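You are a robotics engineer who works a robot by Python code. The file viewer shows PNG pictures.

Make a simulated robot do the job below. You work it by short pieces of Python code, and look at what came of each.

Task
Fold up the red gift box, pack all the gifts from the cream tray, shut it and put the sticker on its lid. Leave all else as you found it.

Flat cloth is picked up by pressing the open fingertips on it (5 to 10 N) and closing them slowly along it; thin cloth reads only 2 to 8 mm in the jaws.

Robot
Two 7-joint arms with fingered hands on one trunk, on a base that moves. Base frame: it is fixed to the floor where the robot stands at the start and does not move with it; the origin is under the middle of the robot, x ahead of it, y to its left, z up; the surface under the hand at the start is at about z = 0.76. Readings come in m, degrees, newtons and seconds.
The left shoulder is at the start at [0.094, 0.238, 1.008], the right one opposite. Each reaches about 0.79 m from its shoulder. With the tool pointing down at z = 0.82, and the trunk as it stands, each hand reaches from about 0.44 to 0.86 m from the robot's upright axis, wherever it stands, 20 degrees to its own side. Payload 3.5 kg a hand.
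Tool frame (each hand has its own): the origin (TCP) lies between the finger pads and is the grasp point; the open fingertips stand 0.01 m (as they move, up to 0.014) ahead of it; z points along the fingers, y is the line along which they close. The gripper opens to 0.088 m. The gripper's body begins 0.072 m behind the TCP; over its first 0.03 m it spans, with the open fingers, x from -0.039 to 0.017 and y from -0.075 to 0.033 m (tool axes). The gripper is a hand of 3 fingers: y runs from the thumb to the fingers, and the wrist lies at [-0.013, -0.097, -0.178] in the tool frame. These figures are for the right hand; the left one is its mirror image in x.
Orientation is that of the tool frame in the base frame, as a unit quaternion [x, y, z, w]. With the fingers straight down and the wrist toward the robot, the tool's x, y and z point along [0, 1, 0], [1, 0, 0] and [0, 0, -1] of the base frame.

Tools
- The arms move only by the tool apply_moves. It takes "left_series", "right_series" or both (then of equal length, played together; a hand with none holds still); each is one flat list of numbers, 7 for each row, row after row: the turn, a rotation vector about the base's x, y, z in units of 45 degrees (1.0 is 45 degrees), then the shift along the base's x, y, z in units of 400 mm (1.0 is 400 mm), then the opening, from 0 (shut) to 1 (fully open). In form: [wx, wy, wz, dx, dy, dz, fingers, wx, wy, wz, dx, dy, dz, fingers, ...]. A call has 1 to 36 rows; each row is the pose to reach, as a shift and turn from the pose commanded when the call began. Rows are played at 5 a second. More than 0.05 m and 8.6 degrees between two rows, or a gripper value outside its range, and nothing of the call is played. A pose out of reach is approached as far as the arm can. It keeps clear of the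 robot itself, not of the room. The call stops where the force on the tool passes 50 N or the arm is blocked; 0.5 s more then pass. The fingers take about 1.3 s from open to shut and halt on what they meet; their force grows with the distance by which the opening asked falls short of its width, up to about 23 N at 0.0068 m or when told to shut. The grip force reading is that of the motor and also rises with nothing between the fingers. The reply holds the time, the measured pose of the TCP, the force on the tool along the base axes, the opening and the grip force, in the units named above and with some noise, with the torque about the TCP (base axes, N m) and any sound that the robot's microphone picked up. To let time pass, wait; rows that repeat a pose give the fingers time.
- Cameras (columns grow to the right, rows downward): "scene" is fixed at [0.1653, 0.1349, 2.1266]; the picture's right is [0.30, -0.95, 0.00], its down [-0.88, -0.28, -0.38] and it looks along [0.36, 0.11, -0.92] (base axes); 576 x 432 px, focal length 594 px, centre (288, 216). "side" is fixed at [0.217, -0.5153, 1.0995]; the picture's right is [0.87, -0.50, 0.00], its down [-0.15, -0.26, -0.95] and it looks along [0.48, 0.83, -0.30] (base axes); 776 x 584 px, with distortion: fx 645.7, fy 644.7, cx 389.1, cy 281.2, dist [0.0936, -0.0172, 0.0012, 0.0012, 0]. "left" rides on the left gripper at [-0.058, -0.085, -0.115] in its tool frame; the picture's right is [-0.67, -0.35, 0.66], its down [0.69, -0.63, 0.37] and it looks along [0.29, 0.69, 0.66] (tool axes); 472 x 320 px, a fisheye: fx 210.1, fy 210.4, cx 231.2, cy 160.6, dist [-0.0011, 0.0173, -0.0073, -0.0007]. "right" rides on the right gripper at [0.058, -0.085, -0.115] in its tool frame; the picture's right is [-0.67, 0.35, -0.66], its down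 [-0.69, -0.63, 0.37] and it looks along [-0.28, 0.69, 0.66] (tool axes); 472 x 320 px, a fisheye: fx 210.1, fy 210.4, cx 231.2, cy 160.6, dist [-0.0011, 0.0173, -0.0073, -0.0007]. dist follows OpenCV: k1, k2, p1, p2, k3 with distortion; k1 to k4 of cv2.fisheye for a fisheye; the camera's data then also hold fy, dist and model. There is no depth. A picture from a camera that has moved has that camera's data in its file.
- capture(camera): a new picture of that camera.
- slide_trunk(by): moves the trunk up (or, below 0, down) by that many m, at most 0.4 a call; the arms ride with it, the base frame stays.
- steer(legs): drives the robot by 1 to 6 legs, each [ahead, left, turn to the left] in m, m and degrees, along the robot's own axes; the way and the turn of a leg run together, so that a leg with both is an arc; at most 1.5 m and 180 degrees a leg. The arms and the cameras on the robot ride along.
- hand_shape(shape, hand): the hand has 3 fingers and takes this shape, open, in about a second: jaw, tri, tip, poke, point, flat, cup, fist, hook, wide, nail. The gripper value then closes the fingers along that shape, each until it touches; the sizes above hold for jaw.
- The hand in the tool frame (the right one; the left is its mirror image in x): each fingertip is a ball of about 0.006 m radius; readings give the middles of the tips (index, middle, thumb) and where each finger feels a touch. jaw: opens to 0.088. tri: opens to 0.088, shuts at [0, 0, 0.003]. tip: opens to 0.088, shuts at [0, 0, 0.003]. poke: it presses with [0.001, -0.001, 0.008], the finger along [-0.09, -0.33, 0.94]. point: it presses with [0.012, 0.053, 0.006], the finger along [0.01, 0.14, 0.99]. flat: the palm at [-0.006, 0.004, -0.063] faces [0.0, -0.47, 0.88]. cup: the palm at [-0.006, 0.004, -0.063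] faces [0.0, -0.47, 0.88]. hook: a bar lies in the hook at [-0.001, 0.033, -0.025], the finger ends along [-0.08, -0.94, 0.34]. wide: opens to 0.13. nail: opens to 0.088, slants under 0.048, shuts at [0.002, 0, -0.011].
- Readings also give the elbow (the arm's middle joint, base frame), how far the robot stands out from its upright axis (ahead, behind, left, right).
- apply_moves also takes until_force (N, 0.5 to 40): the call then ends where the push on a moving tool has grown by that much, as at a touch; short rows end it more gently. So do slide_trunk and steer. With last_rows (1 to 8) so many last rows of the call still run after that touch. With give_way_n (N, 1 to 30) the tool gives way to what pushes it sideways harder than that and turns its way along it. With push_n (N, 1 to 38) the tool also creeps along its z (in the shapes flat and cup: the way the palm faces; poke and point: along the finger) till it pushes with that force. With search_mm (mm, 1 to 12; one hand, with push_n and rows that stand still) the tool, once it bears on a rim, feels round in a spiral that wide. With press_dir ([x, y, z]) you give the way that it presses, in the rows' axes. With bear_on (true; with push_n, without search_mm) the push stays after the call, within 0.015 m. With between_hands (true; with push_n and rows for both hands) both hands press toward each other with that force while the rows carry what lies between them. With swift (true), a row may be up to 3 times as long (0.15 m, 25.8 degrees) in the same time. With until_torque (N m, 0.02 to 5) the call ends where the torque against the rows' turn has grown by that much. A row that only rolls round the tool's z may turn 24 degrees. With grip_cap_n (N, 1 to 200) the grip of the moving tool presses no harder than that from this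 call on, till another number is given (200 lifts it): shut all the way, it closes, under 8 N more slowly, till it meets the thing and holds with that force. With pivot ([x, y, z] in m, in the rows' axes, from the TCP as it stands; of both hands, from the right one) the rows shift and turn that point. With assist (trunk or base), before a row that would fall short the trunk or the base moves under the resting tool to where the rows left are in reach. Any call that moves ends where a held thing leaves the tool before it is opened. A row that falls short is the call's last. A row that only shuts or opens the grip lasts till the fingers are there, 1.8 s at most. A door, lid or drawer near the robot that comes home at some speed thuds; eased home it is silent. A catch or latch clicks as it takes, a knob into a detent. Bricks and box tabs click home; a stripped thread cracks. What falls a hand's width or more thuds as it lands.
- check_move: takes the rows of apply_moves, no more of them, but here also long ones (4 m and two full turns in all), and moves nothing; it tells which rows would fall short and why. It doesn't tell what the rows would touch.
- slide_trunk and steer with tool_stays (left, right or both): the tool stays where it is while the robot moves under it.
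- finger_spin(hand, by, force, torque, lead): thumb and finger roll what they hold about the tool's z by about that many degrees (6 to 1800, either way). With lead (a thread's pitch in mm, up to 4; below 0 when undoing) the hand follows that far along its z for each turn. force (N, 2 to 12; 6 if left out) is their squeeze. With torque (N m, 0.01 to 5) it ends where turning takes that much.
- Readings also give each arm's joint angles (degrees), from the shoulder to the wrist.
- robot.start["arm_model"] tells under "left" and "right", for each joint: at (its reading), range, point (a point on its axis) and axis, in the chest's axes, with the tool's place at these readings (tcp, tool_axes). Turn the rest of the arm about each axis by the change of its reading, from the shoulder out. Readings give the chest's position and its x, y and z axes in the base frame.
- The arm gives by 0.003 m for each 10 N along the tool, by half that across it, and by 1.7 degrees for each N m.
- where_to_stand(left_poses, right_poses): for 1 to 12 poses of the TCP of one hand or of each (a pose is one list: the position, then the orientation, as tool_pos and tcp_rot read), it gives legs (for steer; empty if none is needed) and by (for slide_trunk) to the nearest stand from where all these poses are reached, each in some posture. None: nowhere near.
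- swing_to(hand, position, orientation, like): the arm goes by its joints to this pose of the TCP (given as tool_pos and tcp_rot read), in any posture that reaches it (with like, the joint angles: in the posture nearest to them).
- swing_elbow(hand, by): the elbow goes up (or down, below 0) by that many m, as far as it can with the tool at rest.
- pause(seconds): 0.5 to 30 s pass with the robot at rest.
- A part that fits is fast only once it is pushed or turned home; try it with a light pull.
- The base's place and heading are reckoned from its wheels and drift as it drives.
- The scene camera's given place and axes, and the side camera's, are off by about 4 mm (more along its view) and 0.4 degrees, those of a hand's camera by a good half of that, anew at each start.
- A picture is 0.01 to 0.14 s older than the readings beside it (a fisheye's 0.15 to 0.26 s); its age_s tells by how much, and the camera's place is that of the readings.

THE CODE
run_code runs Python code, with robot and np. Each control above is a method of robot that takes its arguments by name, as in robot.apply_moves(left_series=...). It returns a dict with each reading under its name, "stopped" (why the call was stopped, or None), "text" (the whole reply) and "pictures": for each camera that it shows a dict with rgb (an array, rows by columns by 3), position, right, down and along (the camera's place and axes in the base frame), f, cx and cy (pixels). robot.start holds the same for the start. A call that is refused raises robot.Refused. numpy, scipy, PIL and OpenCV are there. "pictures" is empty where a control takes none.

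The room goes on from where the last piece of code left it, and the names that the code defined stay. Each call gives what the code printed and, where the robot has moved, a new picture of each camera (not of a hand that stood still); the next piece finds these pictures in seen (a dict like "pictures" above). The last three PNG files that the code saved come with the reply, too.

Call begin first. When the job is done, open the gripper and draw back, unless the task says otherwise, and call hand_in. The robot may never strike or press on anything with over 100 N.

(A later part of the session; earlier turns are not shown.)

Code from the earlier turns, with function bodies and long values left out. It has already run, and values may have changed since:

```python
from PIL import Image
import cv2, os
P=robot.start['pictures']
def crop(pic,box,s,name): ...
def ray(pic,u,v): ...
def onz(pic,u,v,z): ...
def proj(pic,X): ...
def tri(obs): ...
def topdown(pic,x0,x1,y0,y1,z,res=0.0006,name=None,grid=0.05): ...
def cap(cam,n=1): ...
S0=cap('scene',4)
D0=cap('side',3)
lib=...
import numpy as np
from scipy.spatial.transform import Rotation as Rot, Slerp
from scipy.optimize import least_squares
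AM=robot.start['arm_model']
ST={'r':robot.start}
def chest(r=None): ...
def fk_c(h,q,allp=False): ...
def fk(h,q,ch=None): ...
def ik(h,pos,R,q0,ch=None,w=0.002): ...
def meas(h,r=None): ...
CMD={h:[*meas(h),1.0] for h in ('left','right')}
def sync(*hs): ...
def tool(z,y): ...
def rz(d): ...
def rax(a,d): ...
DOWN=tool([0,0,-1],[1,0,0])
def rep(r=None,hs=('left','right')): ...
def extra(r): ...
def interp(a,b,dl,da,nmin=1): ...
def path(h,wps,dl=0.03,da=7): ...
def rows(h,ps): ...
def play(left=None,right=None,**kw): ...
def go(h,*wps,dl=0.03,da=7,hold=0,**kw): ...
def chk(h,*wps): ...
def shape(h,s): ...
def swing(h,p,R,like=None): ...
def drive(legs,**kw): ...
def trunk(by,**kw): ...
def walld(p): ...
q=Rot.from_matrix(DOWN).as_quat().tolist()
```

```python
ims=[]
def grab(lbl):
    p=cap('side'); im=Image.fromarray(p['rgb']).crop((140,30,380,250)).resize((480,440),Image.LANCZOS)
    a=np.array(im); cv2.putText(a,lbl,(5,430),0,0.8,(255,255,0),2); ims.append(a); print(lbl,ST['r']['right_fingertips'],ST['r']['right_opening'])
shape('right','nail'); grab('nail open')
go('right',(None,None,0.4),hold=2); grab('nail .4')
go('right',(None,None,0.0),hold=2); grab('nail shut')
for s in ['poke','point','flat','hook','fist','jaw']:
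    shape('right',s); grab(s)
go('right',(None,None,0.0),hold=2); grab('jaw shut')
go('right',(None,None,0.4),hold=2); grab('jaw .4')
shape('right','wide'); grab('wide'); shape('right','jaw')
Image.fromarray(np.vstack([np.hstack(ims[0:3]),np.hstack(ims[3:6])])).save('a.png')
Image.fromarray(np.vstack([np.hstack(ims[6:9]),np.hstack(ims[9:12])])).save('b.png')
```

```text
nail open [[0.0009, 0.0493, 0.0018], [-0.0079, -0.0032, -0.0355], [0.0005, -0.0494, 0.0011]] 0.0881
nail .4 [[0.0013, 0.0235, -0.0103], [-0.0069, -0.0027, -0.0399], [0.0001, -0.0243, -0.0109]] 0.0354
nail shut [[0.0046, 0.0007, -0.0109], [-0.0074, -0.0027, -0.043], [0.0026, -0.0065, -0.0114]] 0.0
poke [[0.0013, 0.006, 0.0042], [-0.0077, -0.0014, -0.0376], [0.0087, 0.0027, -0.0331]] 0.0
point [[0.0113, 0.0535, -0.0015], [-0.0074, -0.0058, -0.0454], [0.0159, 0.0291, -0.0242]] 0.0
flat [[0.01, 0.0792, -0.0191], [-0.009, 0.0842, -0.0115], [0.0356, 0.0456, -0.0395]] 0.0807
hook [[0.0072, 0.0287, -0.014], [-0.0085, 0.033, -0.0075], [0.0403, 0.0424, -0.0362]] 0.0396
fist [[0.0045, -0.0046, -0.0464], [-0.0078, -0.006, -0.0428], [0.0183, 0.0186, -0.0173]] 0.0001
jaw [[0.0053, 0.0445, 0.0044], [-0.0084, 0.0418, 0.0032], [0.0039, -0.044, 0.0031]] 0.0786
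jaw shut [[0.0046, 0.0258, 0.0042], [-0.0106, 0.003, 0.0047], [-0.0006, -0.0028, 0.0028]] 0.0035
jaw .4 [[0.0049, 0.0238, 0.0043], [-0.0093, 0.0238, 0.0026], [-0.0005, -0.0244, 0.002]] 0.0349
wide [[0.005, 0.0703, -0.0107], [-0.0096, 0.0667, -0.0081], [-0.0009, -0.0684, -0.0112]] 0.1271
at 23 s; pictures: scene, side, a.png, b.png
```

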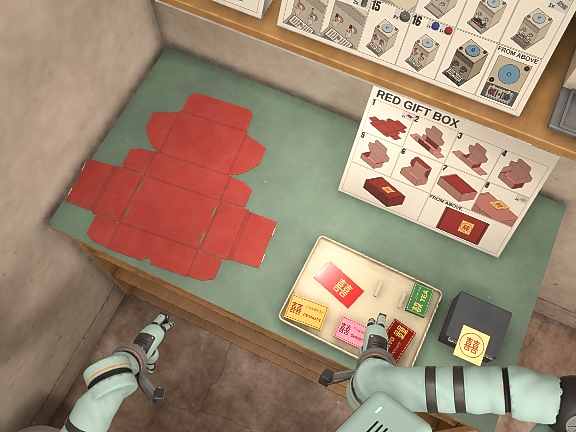

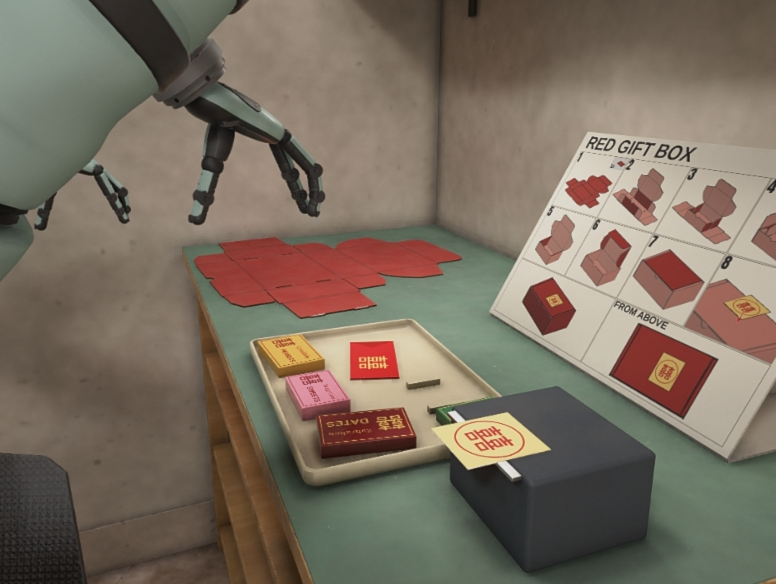

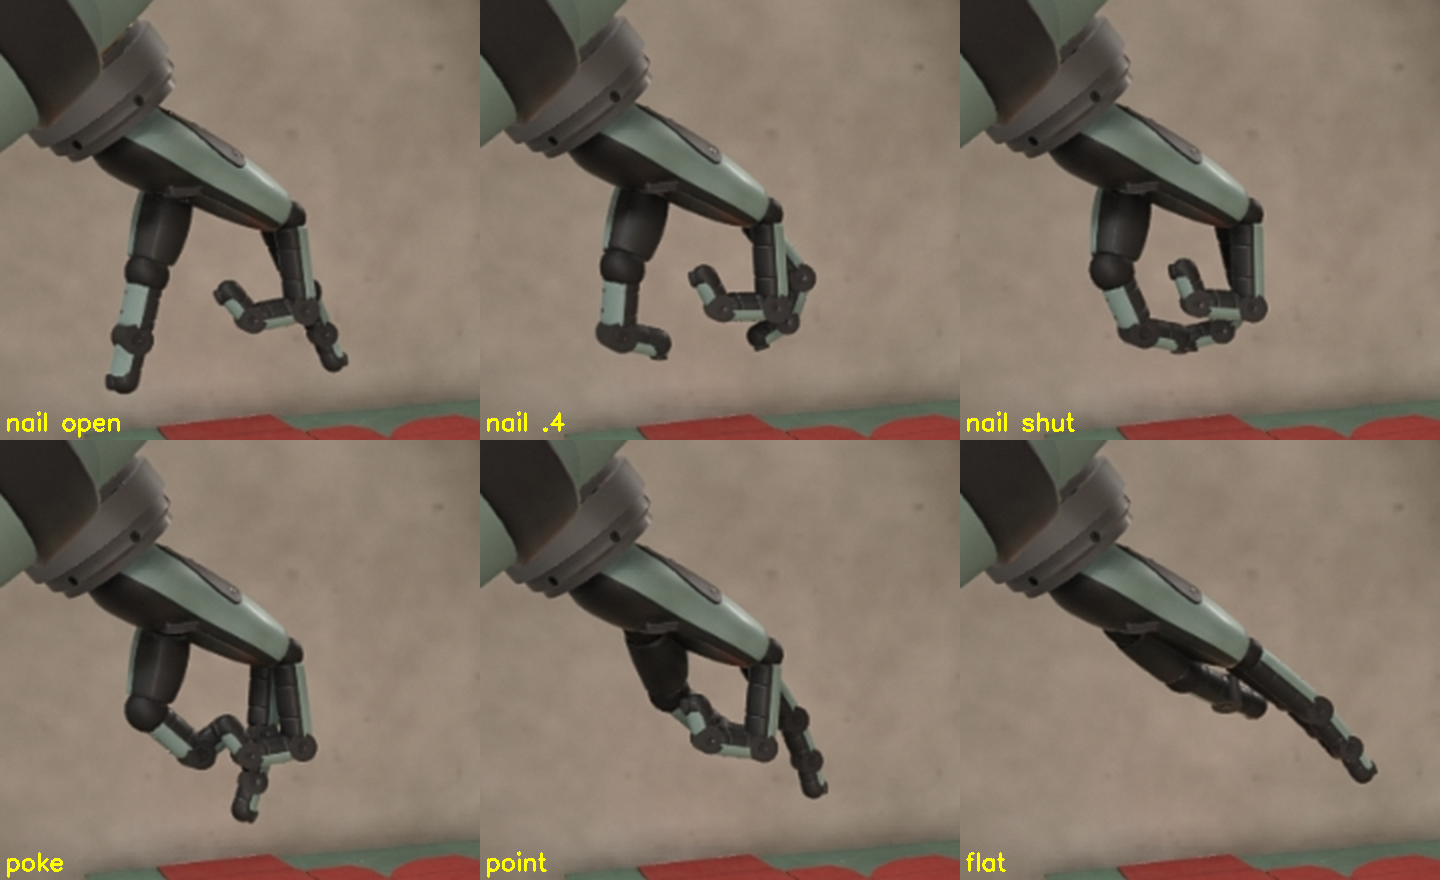

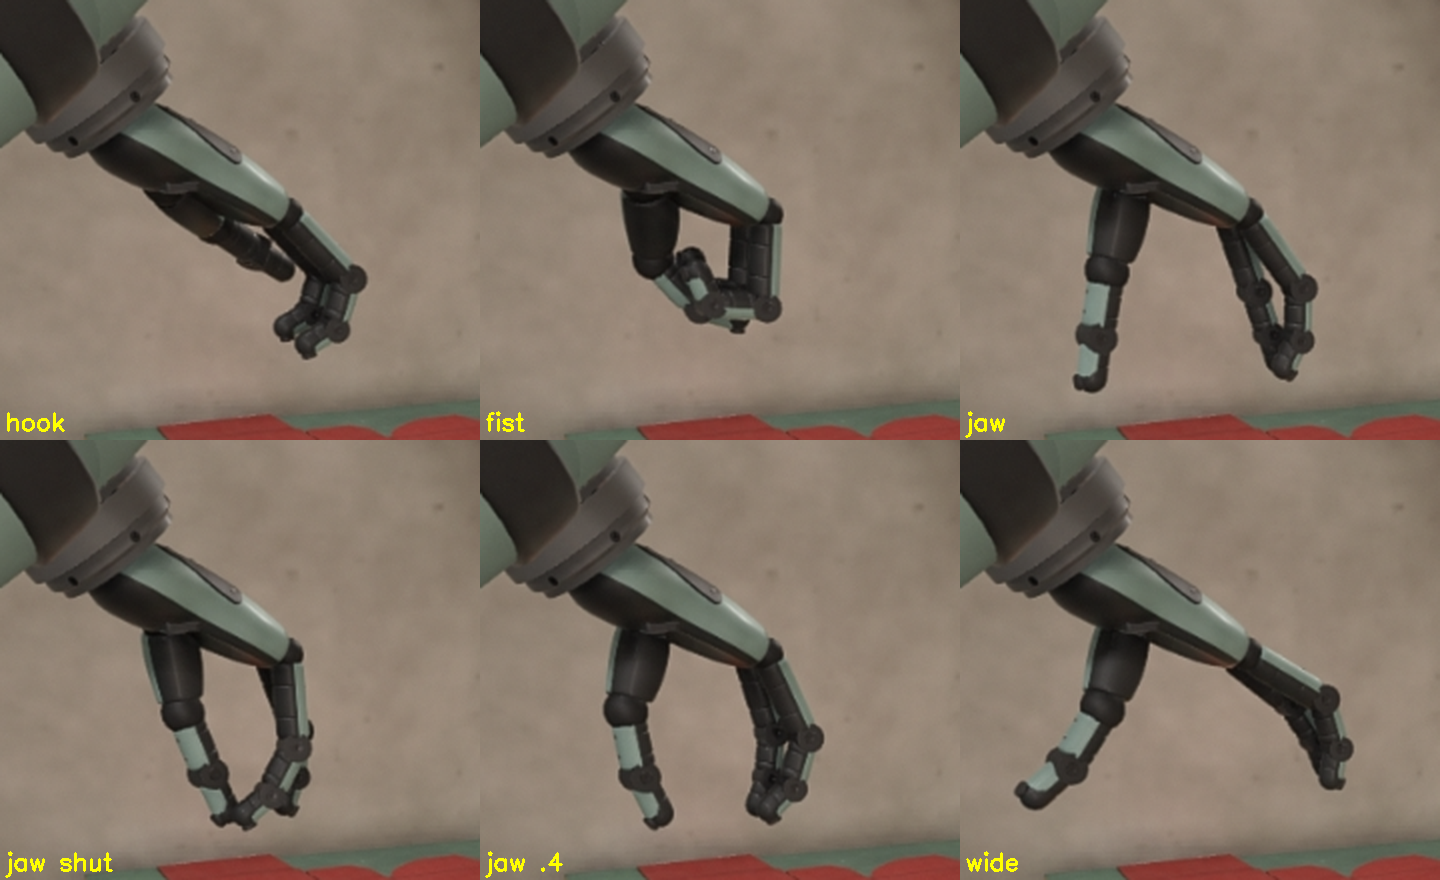

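```python
r=go('right',([0.60,0.0,0.90],)); rep()
p=cap('right',3); R1=p
crop(p,(0,0,472,320),2.8,'a.png')
src=np.float32([[480+555/3.5,120+712/3.5],[480+833/3.5,120+838/3.5],[480+712/3.5,120+1045/3.5],[480+453/3.5,120+891/3.5]])-0.36
dst=np.float32([[150,100],[150+639,100],[150+639,100+420],[150,100+420]])
H=cv2.getPerspectiveTransform(src,dst)
Image.fromarray(cv2.warpPerspective(D0['rgb'],H,(940,620),flags=cv2.INTER_CUBIC)).save('b.png')
crop(D0,(240,300,570,500),4,'c.png')
```

```text
L [0.291, 0.4491, 0.9143] F [0.8, 0.0, 0.4] op 0.0878 g 0.1 elb [-0.07, 0.49, 0.99] q [-48, 58, 87, 140, 123, -87, 38]
R [0.6027, -0.0017, 0.9036] F [0.8, 0.1, 0.2] op 0.0829 g 0.1 elb [0.4, -0.27, 1.14] q [131, 43, -97, 96, -127, 81, -117]
  | right joints allow a turn about the tool's z of: [80.0, -40.0]
at 25 s; pictures: scene, right, side, a.png, b.png, c.png
```

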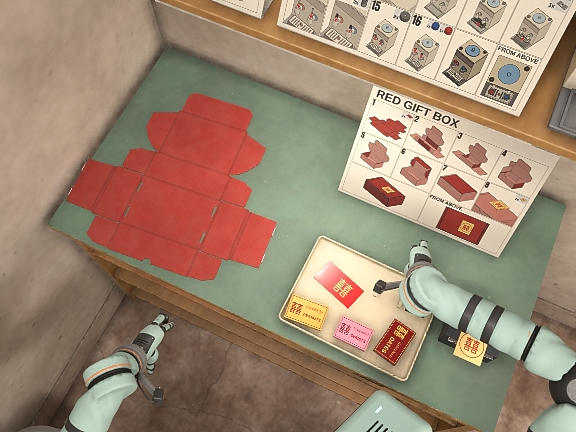

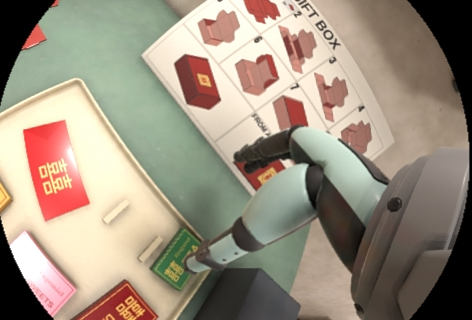

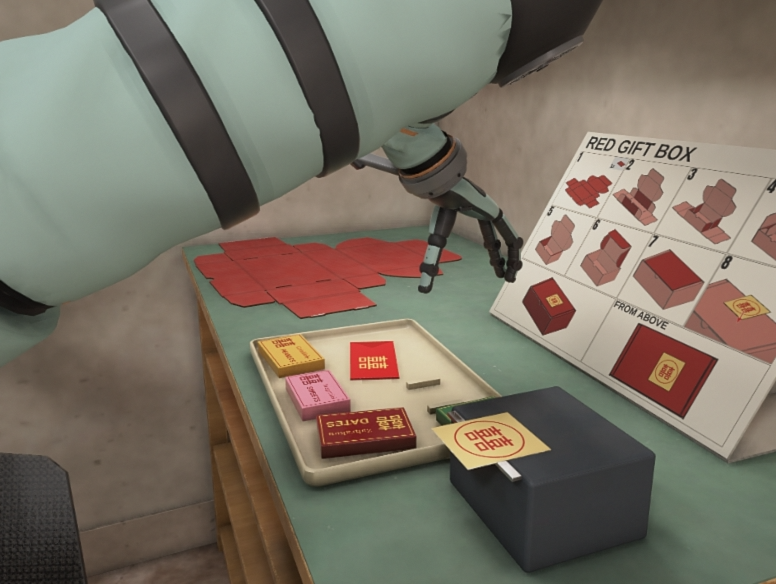

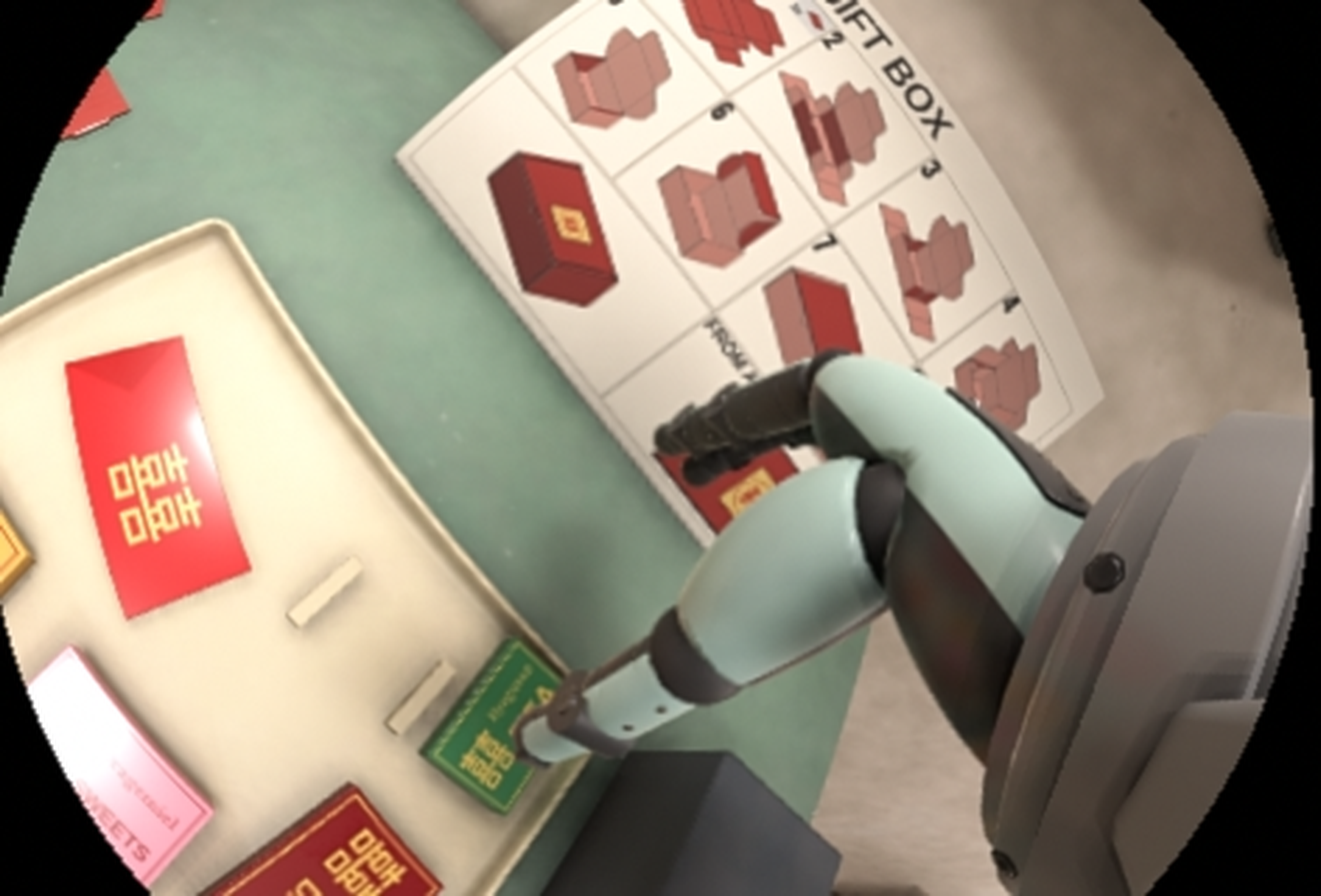

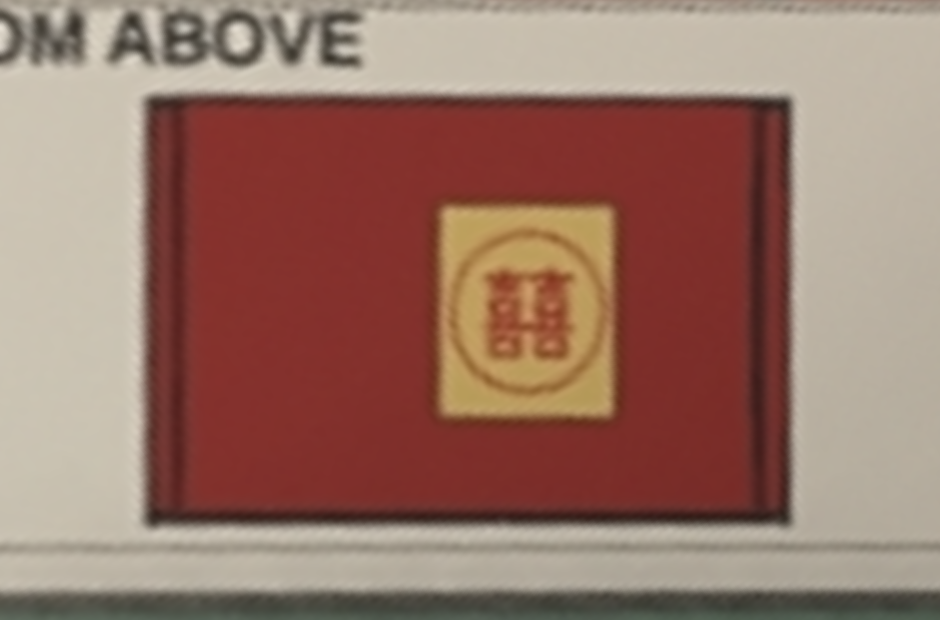

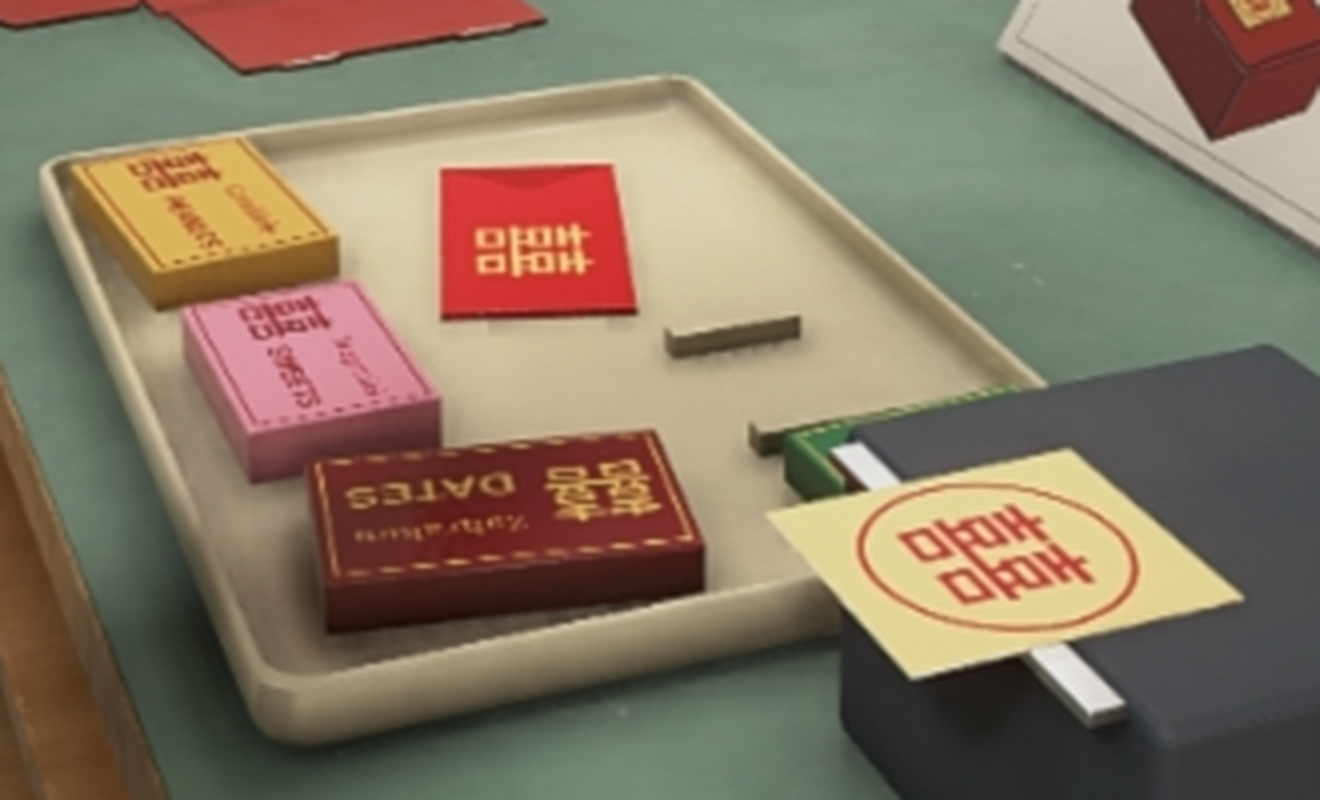

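```python
def chest_at(x,y,hd,dz=0):
    c0,Rc0=chest(robot.start); return rz(hd)@c0+[x,y,dz],rz(hd)@Rc0
rng=np.random.default_rng(0)
def sols(h,p,R,ch=None,n=25):
    rg=np.array(AM[h]['range']); out=[]
    for k in range(n):
        q,e,ea=ik(h,np.array(p),R,rng.uniform(rg[:,0],rg[:,1]),ch)
        if e<0.002 and ea<1: out.append((q,fk(h,q,ch)[2]))
    return out
ch=chest_at(0.05,0.33,12)
for h,p,R in [('left',[0.62,0.62,0.77],rz(-10)@DOWN),('right',[0.62,0.35,0.77],rz(60)@DOWN)]:
    print(h)
    for q,pts in sorted(sols(h,p,R,ch),key=lambda s:s[1][3][2]): print(q.round(),pts[3].round(2),pts[5].round(2),walld(pts).min().round(2))
```

```text
left
[  53.   13.    4.  102.   60. -121.   36.] [0.3  0.65 0.77] [0.53 0.65 0.95] 0.22
[  53.   13.    4.  102.   60. -121.   37.] [0.3  0.66 0.77] [0.53 0.65 0.95] 0.22
[  53.   17.    0.  102.   63. -119.   39.] [0.3  0.67 0.77] [0.53 0.65 0.95] 0.22
[  53.   22.   -4.  102.   65. -115.   42.] [0.3  0.7  0.78] [0.53 0.65 0.95] 0.2
[ 60. -13.  30. 103. 128. 125. 103.] [0.32 0.53 0.78] [0.53 0.65 0.95] 0.22
[  54.   29.  -10.  102.   69. -110.   46.] [0.3  0.73 0.8 ] [0.53 0.65 0.95] 0.17
[  68.   57.  -43.  103. -150.   80. -169.] [0.3  0.82 0.91] [0.53 0.65 0.95] 0.08
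[  80.   64.  -62.  104. -140.   68. -156.] [0.3  0.83 0.97] [0.53 0.65 0.95] 0.07
[ 83.  65. -67. 104.  77. -65.  62.] [0.31 0.83 0.98] [0.53 0.65 0.95] 0.07
[  97.   68.  -85.  104. -133.   54. -144.] [0.31 0.83 1.03] [0.53 0.65 0.95] 0.07
[136. -18. 143. 103. 106.  71.  67.] [0.39 0.43 1.07] [0.53 0.65 0.95] 0.22
[137. -17. 144. 103. -35. -70. -75.] [0.39 0.43 1.07] [0.53 0.65 0.95] 0.22
[ 119.   65. -116.  104. -126.   36. -126.] [0.33 0.8  1.1 ] [0.53 0.65 0.95] 0.1
[ 137.   52. -144.  103. -133.   16.  -93.] [0.35 0.73 1.16] [0.53 0.65 0.95] 0.16
right
[ 51.   7.   1. 108. 161. 131. 112.] [0.39 0.16 0.75] [0.58 0.26 0.95] 0.57
[ 56. -18.  24. 108. 124. 145.  74.] [0.35 0.27 0.77] [0.58 0.26 0.95] 0.57
[ 58. -20.  26. 108. 121. 145.  72.] [0.35 0.28 0.78] [0.58 0.26 0.95] 0.57
[  55.   35.  -21.  108. -161.  103.  150.] [0.44 0.05 0.81] [0.58 0.26 0.95] 0.57
[  55.   35.  -21.  108. -161.  103.  150.] [0.44 0.05 0.81] [0.58 0.26 0.95] 0.57
[  65.   50.  -39.  109. -143.   82.  169.] [0.47 0.   0.88] [0.58 0.26 0.95] 0.57
[ 75.  59. -55. 109.  85. -68.  38.] [ 0.49 -0.01  0.94] [0.58 0.26 0.95] 0.57
[ 78.  60. -59. 110.  85. -65.  38.] [ 0.49 -0.01  0.95] [0.58 0.26 0.95] 0.57
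[ 89.  64. -74. 110.  84. -54.  39.] [ 0.5  -0.01  0.99] [0.58 0.26 0.95] 0.57
[ 98.  65. -86. 110.  84. -46.  40.] [ 0.5  -0.    1.03] [0.58 0.26 0.95] 0.57
[ 122.   61. -118.  110.   79.  -25.   46.] [0.5  0.04 1.11] [0.58 0.26 0.95] 0.57
[ 138.   50. -142.  109. -146.    5.  -91.] [0.49 0.1  1.17] [0.58 0.26 0.95] 0.57
[ 139.   49. -143.  109. -155.    5.  -82.] [0.49 0.1  1.17] [0.58 0.26 0.95] 0.57
[ 139.   49. -143.  109. -161.    4.  -75.] [0.49 0.1  1.17] [0.58 0.26 0.95] 0.57
[ 139.   48. -144.  109.   13.   -4.  116.] [0.49 0.11 1.17] [0.58 0.26 0.95] 0.57
at 25 s; pictures: none, as the robot has not moved
```

```python
go('right',([0.50,-0.12,1.0],)); rep(hs=['right'])
like=[78,60,-59,110,85,-65,45]
pR=np.array([0.48,-0.14,1.0]); RR=rz(25)@DOWN
pL=np.array([0.48,0.16,1.0]); RL=rz(-25)@DOWN
print(ik('right',pR,RR,np.array(like,float))); print(ik('left',pL,RL,np.array(like,float)))
try:
    swing('left',pL,RL,like); rep(hs=['left'])
except robot.Refused as e: print(e)
try:
    swing('right',pR,RR,like); rep(hs=['right'])
except robot.Refused as e: print(e)
print(ST['r']['stands out'],ST['r']['robot x, y, heading'])
```

```text
R [0.5007, -0.1232, 1.0027] F [-0.2, -0.6, 0.3] op 0.0829 g 0.1 elb [0.3, -0.41, 1.19] q [144, 73, -94, 124, -118, 91, -125]
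  | right joints allow a turn about the tool's z of: [330.0, -40.0]
(array([112.17059876,  80.32823504, -57.35952424, 127.03197508,
       118.07315366, -93.31807238,  80.53334259]), np.float64(2.400188484928011e-07), np.float64(0.0004281015805252375))
(array([108.64282927,  84.57954203, -54.41415867, 127.42803431,
       119.22034212, -92.09097498,  76.02198769]), np.float64(2.3170094978457387e-07), np.float64(0.0003873960428153266))
L [0.4797, 0.1601, 0.9996] F [0.3, -0.1, -0.1] op 0.088 g 0.0 elb [0.3, 0.47, 1.1] q [106, 83, -51, 128, 120, -94, 78]
R [0.4783, -0.1398, 1.0] F [-0.3, 0.3, -1.0] op 0.0829 g 0.0 elb [0.31, -0.46, 1.1] q [110, 80, -54, 128, 119, -96, 82]
[0.545, 0.241, 0.535, 0.523] [-0.0007, -0.0005, -0.2]
at 36 s; pictures: scene, right, left, side
```

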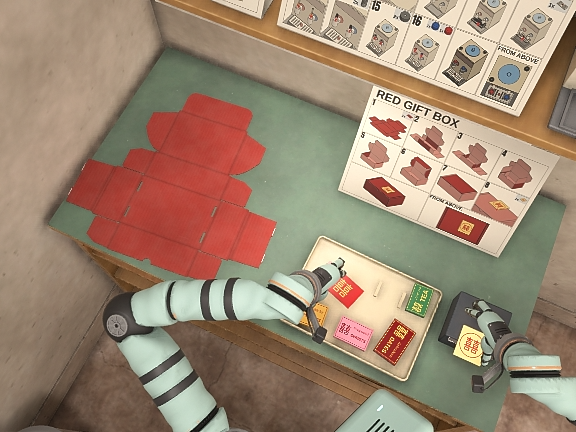

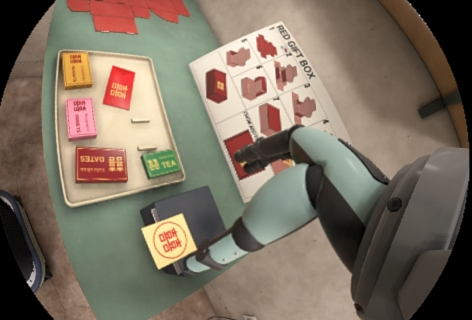

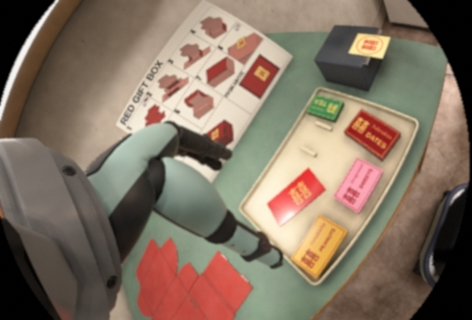

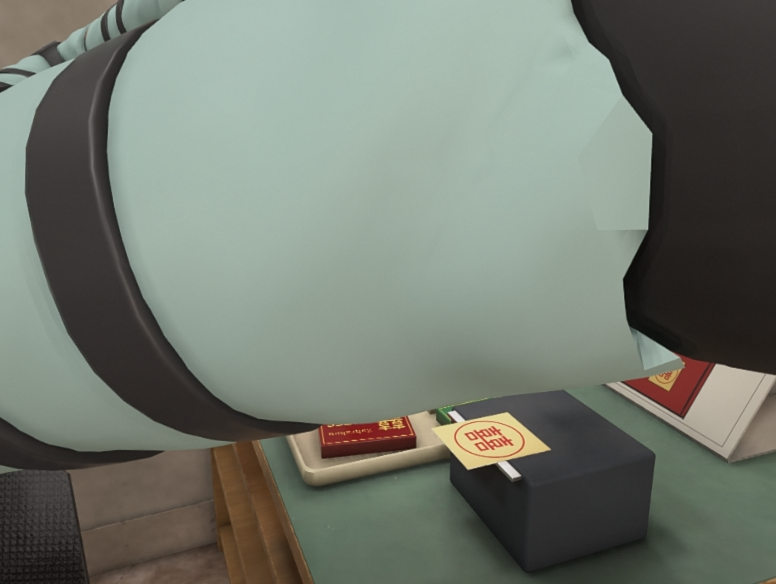

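```python
S1=seen['scene']; R2=seen['right']; L2=seen['left']
print('floor line',[onz(S0,u,v,0.0).round(3) for u,v in [(125,295),(43,420)]])
go('left',([0.54,0.12,1.0],rz(-15)@DOWN)); rep(hs=['left'])
drive([[0,0.26,0],[0,0,10]]); rep()
print(walld(np.array(ST['r']['left_elbow'])))
```

```text
floor line [array([0.525, 0.876, 0.   ]), array([0.04 , 0.967, 0.   ])]
L [0.5421, 0.1187, 1.0008] F [-0.2, 0.3, 1.0] op 0.088 g 0.1 elb [0.36, 0.42, 1.1] q [113, 69, -59, 116, 113, -102, 91]
  | left joints allow a turn about the tool's z of: [90.0, -90.0]
[-0.0032, 0.2579, 10.3] [0.607, 0.248, 0.481, 0.524] None
L [0.5108, 0.4723, 0.9992] F [-0.6, -0.4, -0.1] op 0.088 g 0.1 elb [0.27, 0.73, 1.1] q [113, 69, -59, 116, 113, -102, 91]
R [0.4975, 0.2064, 1.0002] F [1.2, -0.7, 0.3] op 0.0829 g 0.1 elb [0.39, -0.14, 1.11] q [111, 80, -54, 128, 119, -96, 82]
0.17040258560000007
at 40 s; pictures: scene, right, left, side
```

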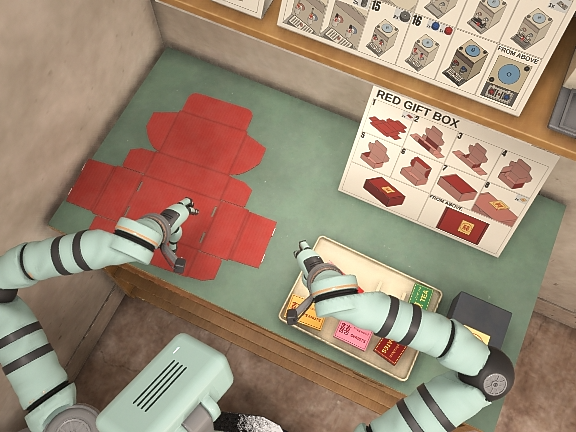

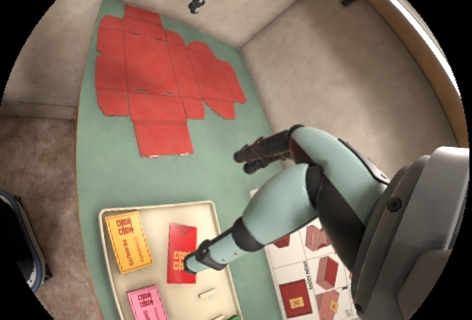

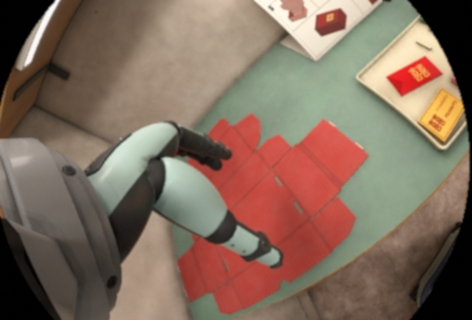

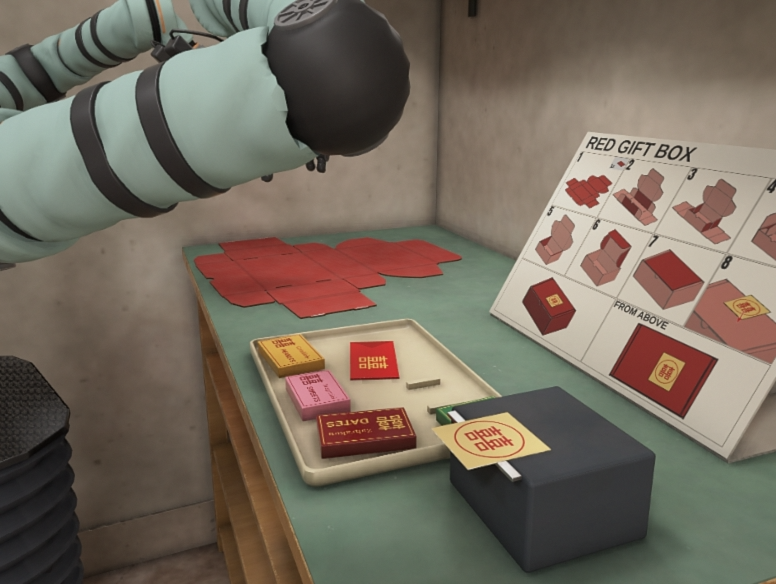

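```python
for z in (0.15,0.25,0.35): print(z,[onz(seen['right'],u,v,z).round(3) for u,v in [(48,272),(20,200),(38,240)]],[onz(seen['left'],u,v,z).round(3) for u,v in [(415,285),(450,225)]])
def boxview(pic,c,ang,u0,u1,v0,v1,z=0.762,res=0.0005,name=None,grid=0.05):
    us=np.arange(u1,u0,-res); vs=np.arange(v1,v0,-res); V,U=np.meshgrid(vs,us)
    X=np.stack([U,V,np.zeros_like(U)],-1)@rz(ang).T+[c[0],c[1],z]
    uv=proj(pic,X).astype(np.float32); im=np.ascontiguousarray(cv2.remap(np.ascontiguousarray(pic['rgb']),uv[...,0],uv[...,1],cv2.INTER_CUBIC))
    if grid:
        for x in np.arange(np.ceil(u0/grid)*grid,u1,grid):
            r=int(round((u1-x)/res)); cv2.line(im,(0,r),(10,r),(255,255,255),1); cv2.putText(im,'%.2f'%x,(12,r+4),0,0.4,(255,255,0),1)
        for y in np.arange(np.ceil(v0/grid)*grid,v1,grid):
            k=int(round((v1-y)/res)); cv2.line(im,(k,0),(k,10),(255,255,255),1); cv2.putText(im,'%.2f'%y,(k-15,22),0,0.4,(255,255,0),1)
    if name: Image.fromarray(im).save(name)
    return im
boxview(S0,(0.628,0.589),-2.4,-0.16,0.36,-0.28,0.28,name='a.png')
boxview(seen['right'],(0.628,0.589),-2.4,-0.16,0.36,-0.28,0.28,res=0.001,name='b.png')
boxview(seen['left'],(0.628,0.589),-2.4,-0.16,0.36,-0.28,0.28,res=0.001,name='c.png');
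```

```text
0.15 [array([0.249, 0.141, 0.15 ]), array([0.202, 0.443, 0.15 ]), array([0.248, 0.272, 0.15 ])] [array([0.216, 0.432, 0.15 ]), array([0.279, 0.17 , 0.15 ])]
0.25 [array([0.264, 0.147, 0.25 ]), array([0.222, 0.418, 0.25 ]), array([0.263, 0.265, 0.25 ])] [array([0.237, 0.431, 0.25 ]), array([0.294, 0.196, 0.25 ])]
0.35 [array([0.279, 0.154, 0.35 ]), array([0.242, 0.393, 0.35 ]), array([0.278, 0.257, 0.35 ])] [array([0.259, 0.43 , 0.35 ]), array([0.309, 0.222, 0.35 ])]
at 40 s; pictures: a.png, b.png, c.png
```

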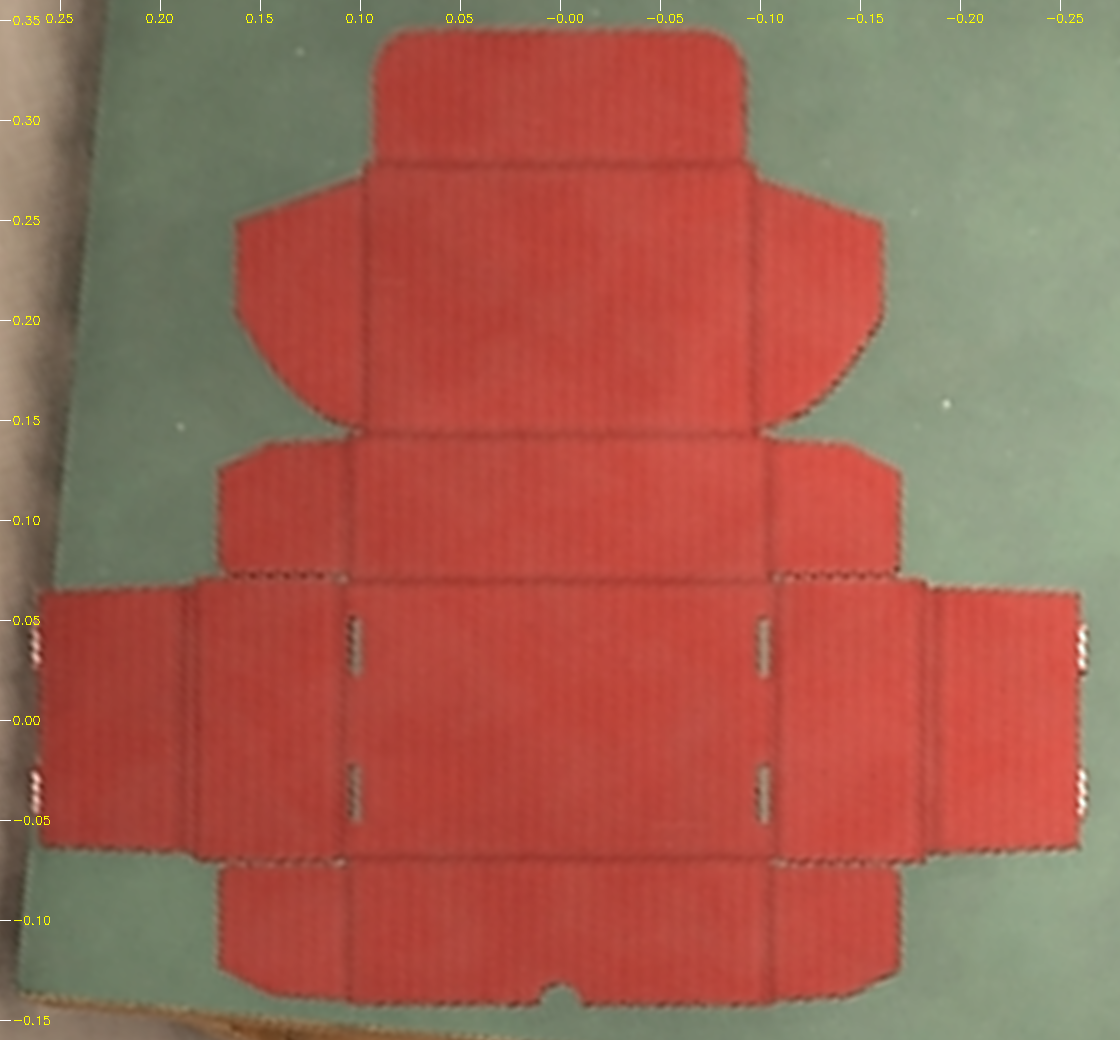

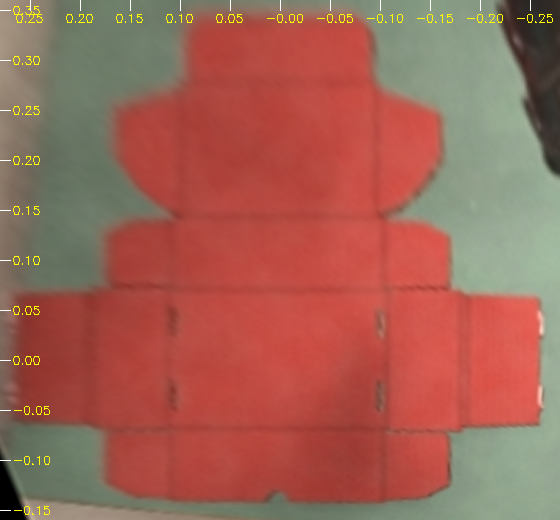

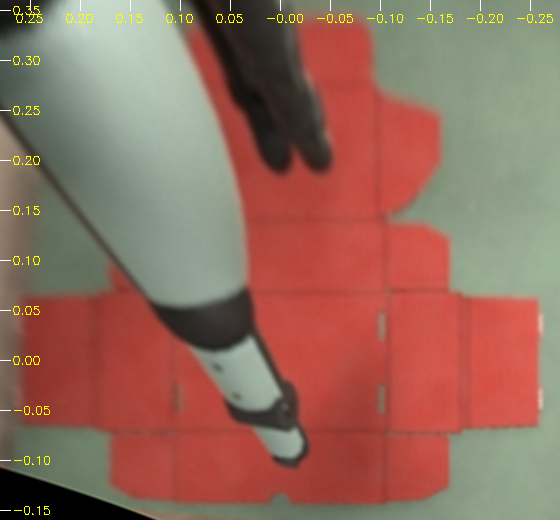

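```python
lib2=r'''
def mir(p): return [(u,-v) for u,v in p]
PAN={'base':(None,None,None,[(-.0695,-.109),(.0695,-.109),(.0695,.109),(-.0695,.109)]),
'F':('base',(-.0695,0),(0,1),[(-.0695,-.1055),(-.1425,-.1055),(-.1425,.1055),(-.0695,.1055)]),
'B':('base',(.0695,0),(0,-1),[(.0695,-.1055),(.1425,-.1055),(.1425,.1055),(.0695,.1055)]),
'lid':('B',(.1425,0),(0,-1),[(.1425,-.097),(.2775,-.097),(.2775,.097),(.1425,.097)]),
'tuck':('lid',(.2775,0),(0,-1),[(.2775,-.093),(.325,-.093),(.339,-.087),(.345,-.073),(.345,.073),(.339,.087),(.325,.093),(.2775,.093)])}
for s,n in ((1,'L'),(-1,'R')):
    m=(lambda p:p) if s>0 else mir
    PAN['eF'+n]=('F',(0,s*.1055),(s,0),m([(-.073,.1055),(-.073,.1705),(-.125,.1705),(-.139,.145),(-.139,.1055)]))
    PAN['eB'+n]=('B',(0,s*.1055),(s,0),m([(.073,.1055),(.073,.1705),(.125,.1705),(.139,.145),(.139,.1055)]))
    PAN['s'+n]=('base',(0,s*.109),(s,0),m([(-.0705,.109),(-.0705,.182),(.0705,.182),(.0705,.109)]))
    PAN['r'+n]=('s'+n,(0,s*.182),(s,0),m([(-.066,.182),(-.066,.189),(.066,.189),(.066,.182)]))
    PAN['i'+n]=('r'+n,(0,s*.189),(s,0),m([(-.066,.189),(-.063,.26),(.063,.26),(.066,.189)]))
    PAN['d'+n]=('lid',(0,s*.097),(s,0),m([(.271,.097),(.249,.162),(.204,.162),(.17,.14),(.152,.118),(.146,.097)]))
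BOX={'c':np.array([0.628,0.589,0.761]),'ang':-2.4,'a':{k:0. for k in PAN}}
def bw(p,B=None):
    B=B or BOX; return np.asarray(p,float)@rz(B['ang']).T+B['c']
def wb(p,B=None):
    B=B or BOX; return (np.asarray(p,float)-B['c'])@rz(B['ang'])
def pan_b(name,pts,B=None,**ov):
    B=B or BOX; X=np.array(pts,float); one=X.ndim==1; X=np.atleast_2d(X)
    if X.shape[1]==2: X=np.c_[X,np.zeros(len(X))]
    while PAN[name][0]:
        par,p,a,_=PAN[name]; p=np.r_[p,0]; X=(X-p)@rax(np.r_[a,0],ov.get(name,B['a'][name])).T+p; name=par
    return X[0] if one else X
def pan(name,pts,B=None,**ov): return bw(pan_b(name,pts,B,**ov),B)
def view(pic,name=None,ctr=None,rad=0.2,size=900,draw=True,extra=None,B=None,names=None):
    ctr=bw([0.03,0,0.05]) if ctr is None else np.array(ctr,float)
    c=proj(pic,ctr); r=rad*pic['f']/np.linalg.norm(ctr-pic['position']); h,w=pic['rgb'].shape[:2]
    x0,x1,y0,y1=[int(round(t)) for t in (max(0,c[0]-r),min(w,c[0]+r),max(0,c[1]-r*.8),min(h,c[1]+r*.8))]
    s=int(max(1,round(size/(x1-x0)))); im=cv2.resize(np.ascontiguousarray(pic['rgb'][y0:y1,x0:x1]),None,fx=s,fy=s,interpolation=cv2.INTER_CUBIC)
    T=lambda X:((proj(pic,X)-[x0,y0]+.5)*s-.5)
    if draw:
        for k in names or PAN:
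            Pq=pan(k,PAN[k][3],B); Q=np.vstack([np.linspace(Pq[i],Pq[(i+1)%len(Pq)],6) for i in range(len(Pq))])
            cv2.polylines(im,[(T(Q)*16).astype(np.int32)],True,(0,255,255),1,cv2.LINE_AA,4)
    for X in (extra if extra is not None else []): cv2.circle(im,tuple(T(np.array(X)).round().astype(int).tolist()),3,(255,255,0),-1)
    if name: Image.fromarray(im).save(name); VW[name[0]]=(pic,x0,y0,s)
    return im
VW={}
def ob(k,x,y):
    pic,x0,y0,s=VW[k]; return (pic,(x+.5)/s-.5+x0,(y+.5)/s-.5+y0)
def tips(h):
    p,R=meas(h); return p+np.array(ST['r'][h+'_fingertips'])@R.T
def fix(h):
    p,R,g=CMD[h]; sync(h); return go(h,(p,R,g))
def wait(t=0.6):
    r=robot.pause(seconds=t); ST['r']=r; return r
'''
open('lib2.py','w').write(lib2); exec(lib2)
drive([[0.075,0.025,0]]); 
shape('right','nail'); go('right',(None,None,0.5),hold=2)
print(ST['r']['right_fingertips'])
RRn=rz(85)@DOWN
print(chk('right',([0.62,0.29,0.85],RRn),([0.62,0.29,0.77],RRn),([0.62,0.52,0.83],RRn)))
print(chk('left',(bw([0,0.0,0.1]),rz(-10)@DOWN),(bw([0,0.0,0.01]),rz(-10)@DOWN)))
rep()
```

```text
[0.0693, 0.299, 10.4] [0.606, 0.263, 0.482, 0.523] None
[[0.0011, 0.0279, -0.0101], [-0.008, -0.0031, -0.0394], [0.0, -0.029, -0.0102]]
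every row is in reach
right fingertips at the last pose, as now bent (base frame): [[0.622, 0.549, 0.839], [0.628, 0.517, 0.868], [0.618, 0.492, 0.84]]
every row is in reach
left fingertips at the last pose, as now bent (base frame): [[0.675, 0.577, 0.768], [0.678, 0.59, 0.767], [0.578, 0.599, 0.769]]
L [0.58, 0.5114, 0.9991] F [-0.9, 0.6, -0.9] op 0.088 g 0.0 elb [0.34, 0.77, 1.1] q [113, 69, -59, 115, 113, -102, 91]
R [0.5648, 0.2461, 1.0001] F [-0.5, 0.7, -1.1] op 0.0436 g 0.1 elb [0.46, -0.1, 1.1] q [111, 80, -54, 128, 119, -96, 82]
  | left_mean force: [0.0, -0.18, 0.03]
  | right_mean force: [-0.08, 0.11, 0.03]
  | right joints allow a turn about the tool's z of: [90.0, -80.0]
at 45 s; pictures: scene, right, left, side
```

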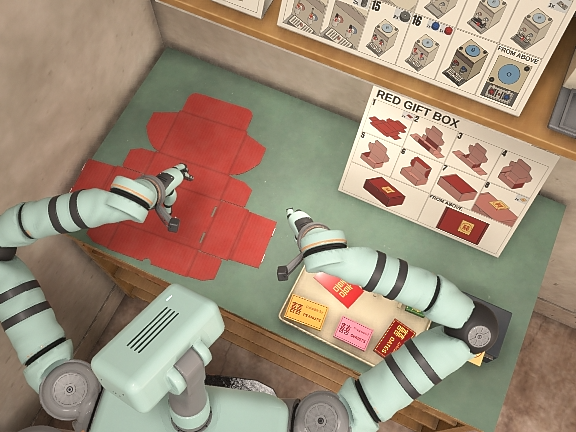

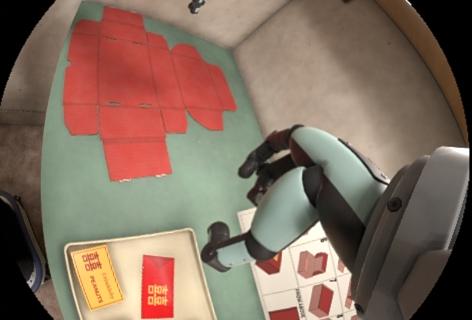

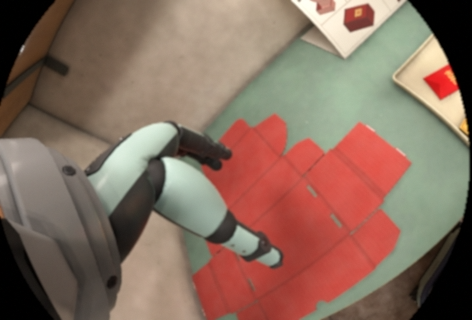

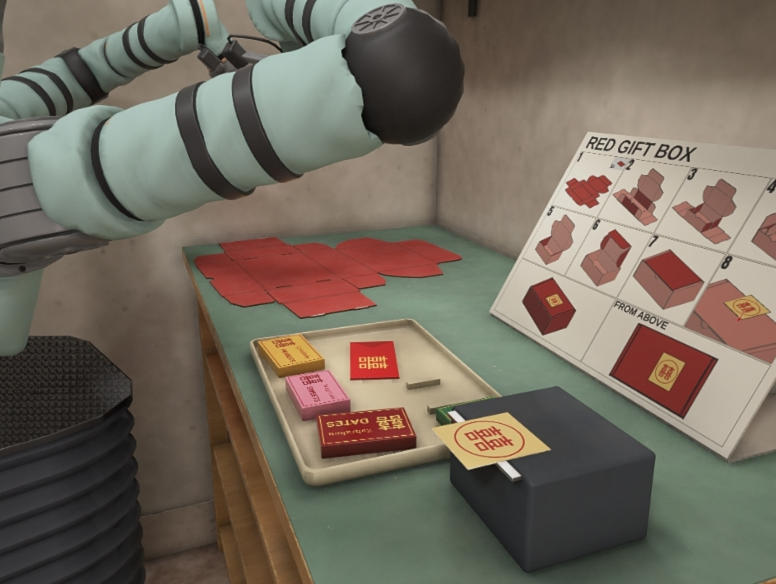

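```python
RB=rz(BOX['ang'])
RLh=RB@DOWN
go('left',(bw([0,-0.14,0.06]),RLh)); fix('left')
r=go('left',(bw([0,-0.14,-0.003]),),dl=0.006,until_force=3); rep(hs=['left']); print(tips('left').round(4))
r=go('left',(None,),hold=5,push_n=7,bear_on=True); rep(hs=['left']); print(tips('left').round(4))
def tilt(R,d): return R@rax([1,0,0],d)
Rn=tilt(RB@rz(90)@DOWN,-6)
print(Rn.round(2))
th=np.array([0,-0.029,-0.0102])
go('right',(bw([0,-0.285,0.10])-Rn@th,Rn)); fix('right')
go('right',(bw([0,-0.285,0.025])-Rn@th,Rn)); rep(hs=['right']); print(tips('right').round(4))
```

```text
STOPPED: stopped in row 10 (left hand): the force on the tool changed by as much as was asked; the commanded pose now lies on the row's line, as far along as the tool got
L [0.6211, 0.4504, 0.7734] F [-0.5, -0.2, -0.4] op 0.088 g 0.0 elb [0.4, 0.73, 0.97] q [91, 50, -71, 112, 73, -89, 100]
  | left joints allow a turn about the tool's z of: [150.0, -90.0]
  | stopped in row 10 (left hand): the force on the tool changed by as much as was asked; the commanded pose now lies on the row's line, as far along as the tool got
[[0.6701 0.443  0.7715]
 [0.6723 0.4568 0.7712]
 [0.5708 0.4523 0.7722]]
L [0.622, 0.4494, 0.7712] F [-1.7, 0.8, 7.2] op 0.088 g 0.0 elb [0.4, 0.73, 0.97] q [90, 50, -71, 112, 72, -89, 100]
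  | left_mean force: [-1.27, 0.57, 5.73]
  | left_still pressing with: 7
  | left_touch: [-, [0.0082, 0.053, 0.0094], -]
  | right_mean force: [0.0, -0.19, 0.06]
  | left joints allow a turn about the tool's z of: [150.0, -90.0]
[[0.671  0.442  0.7698]
 [0.6732 0.4558 0.7696]
 [0.5718 0.4513 0.7694]]
[[-1.    0.04  0.  ]
 [ 0.04  0.99  0.1 ]
 [ 0.    0.1  -0.99]]
R [0.6168, 0.3356, 0.7828] F [0.0, -0.3, 0.5] op 0.0436 g 0.1 elb [0.5, -0.04, 0.92] q [73, 54, -48, 104, 106, -68, -2]
  | left_still pressing with: 7
  | left_touch: [-, [0.0081, 0.052, 0.0097], -]
  | right joints allow a turn about the tool's z of: [110.0, -100.0]
[[0.6168 0.3623 0.7959]
 [0.6244 0.3279 0.8216]
 [0.6155 0.3057 0.7898]]
at 57 s; pictures: scene, right, left, side
```

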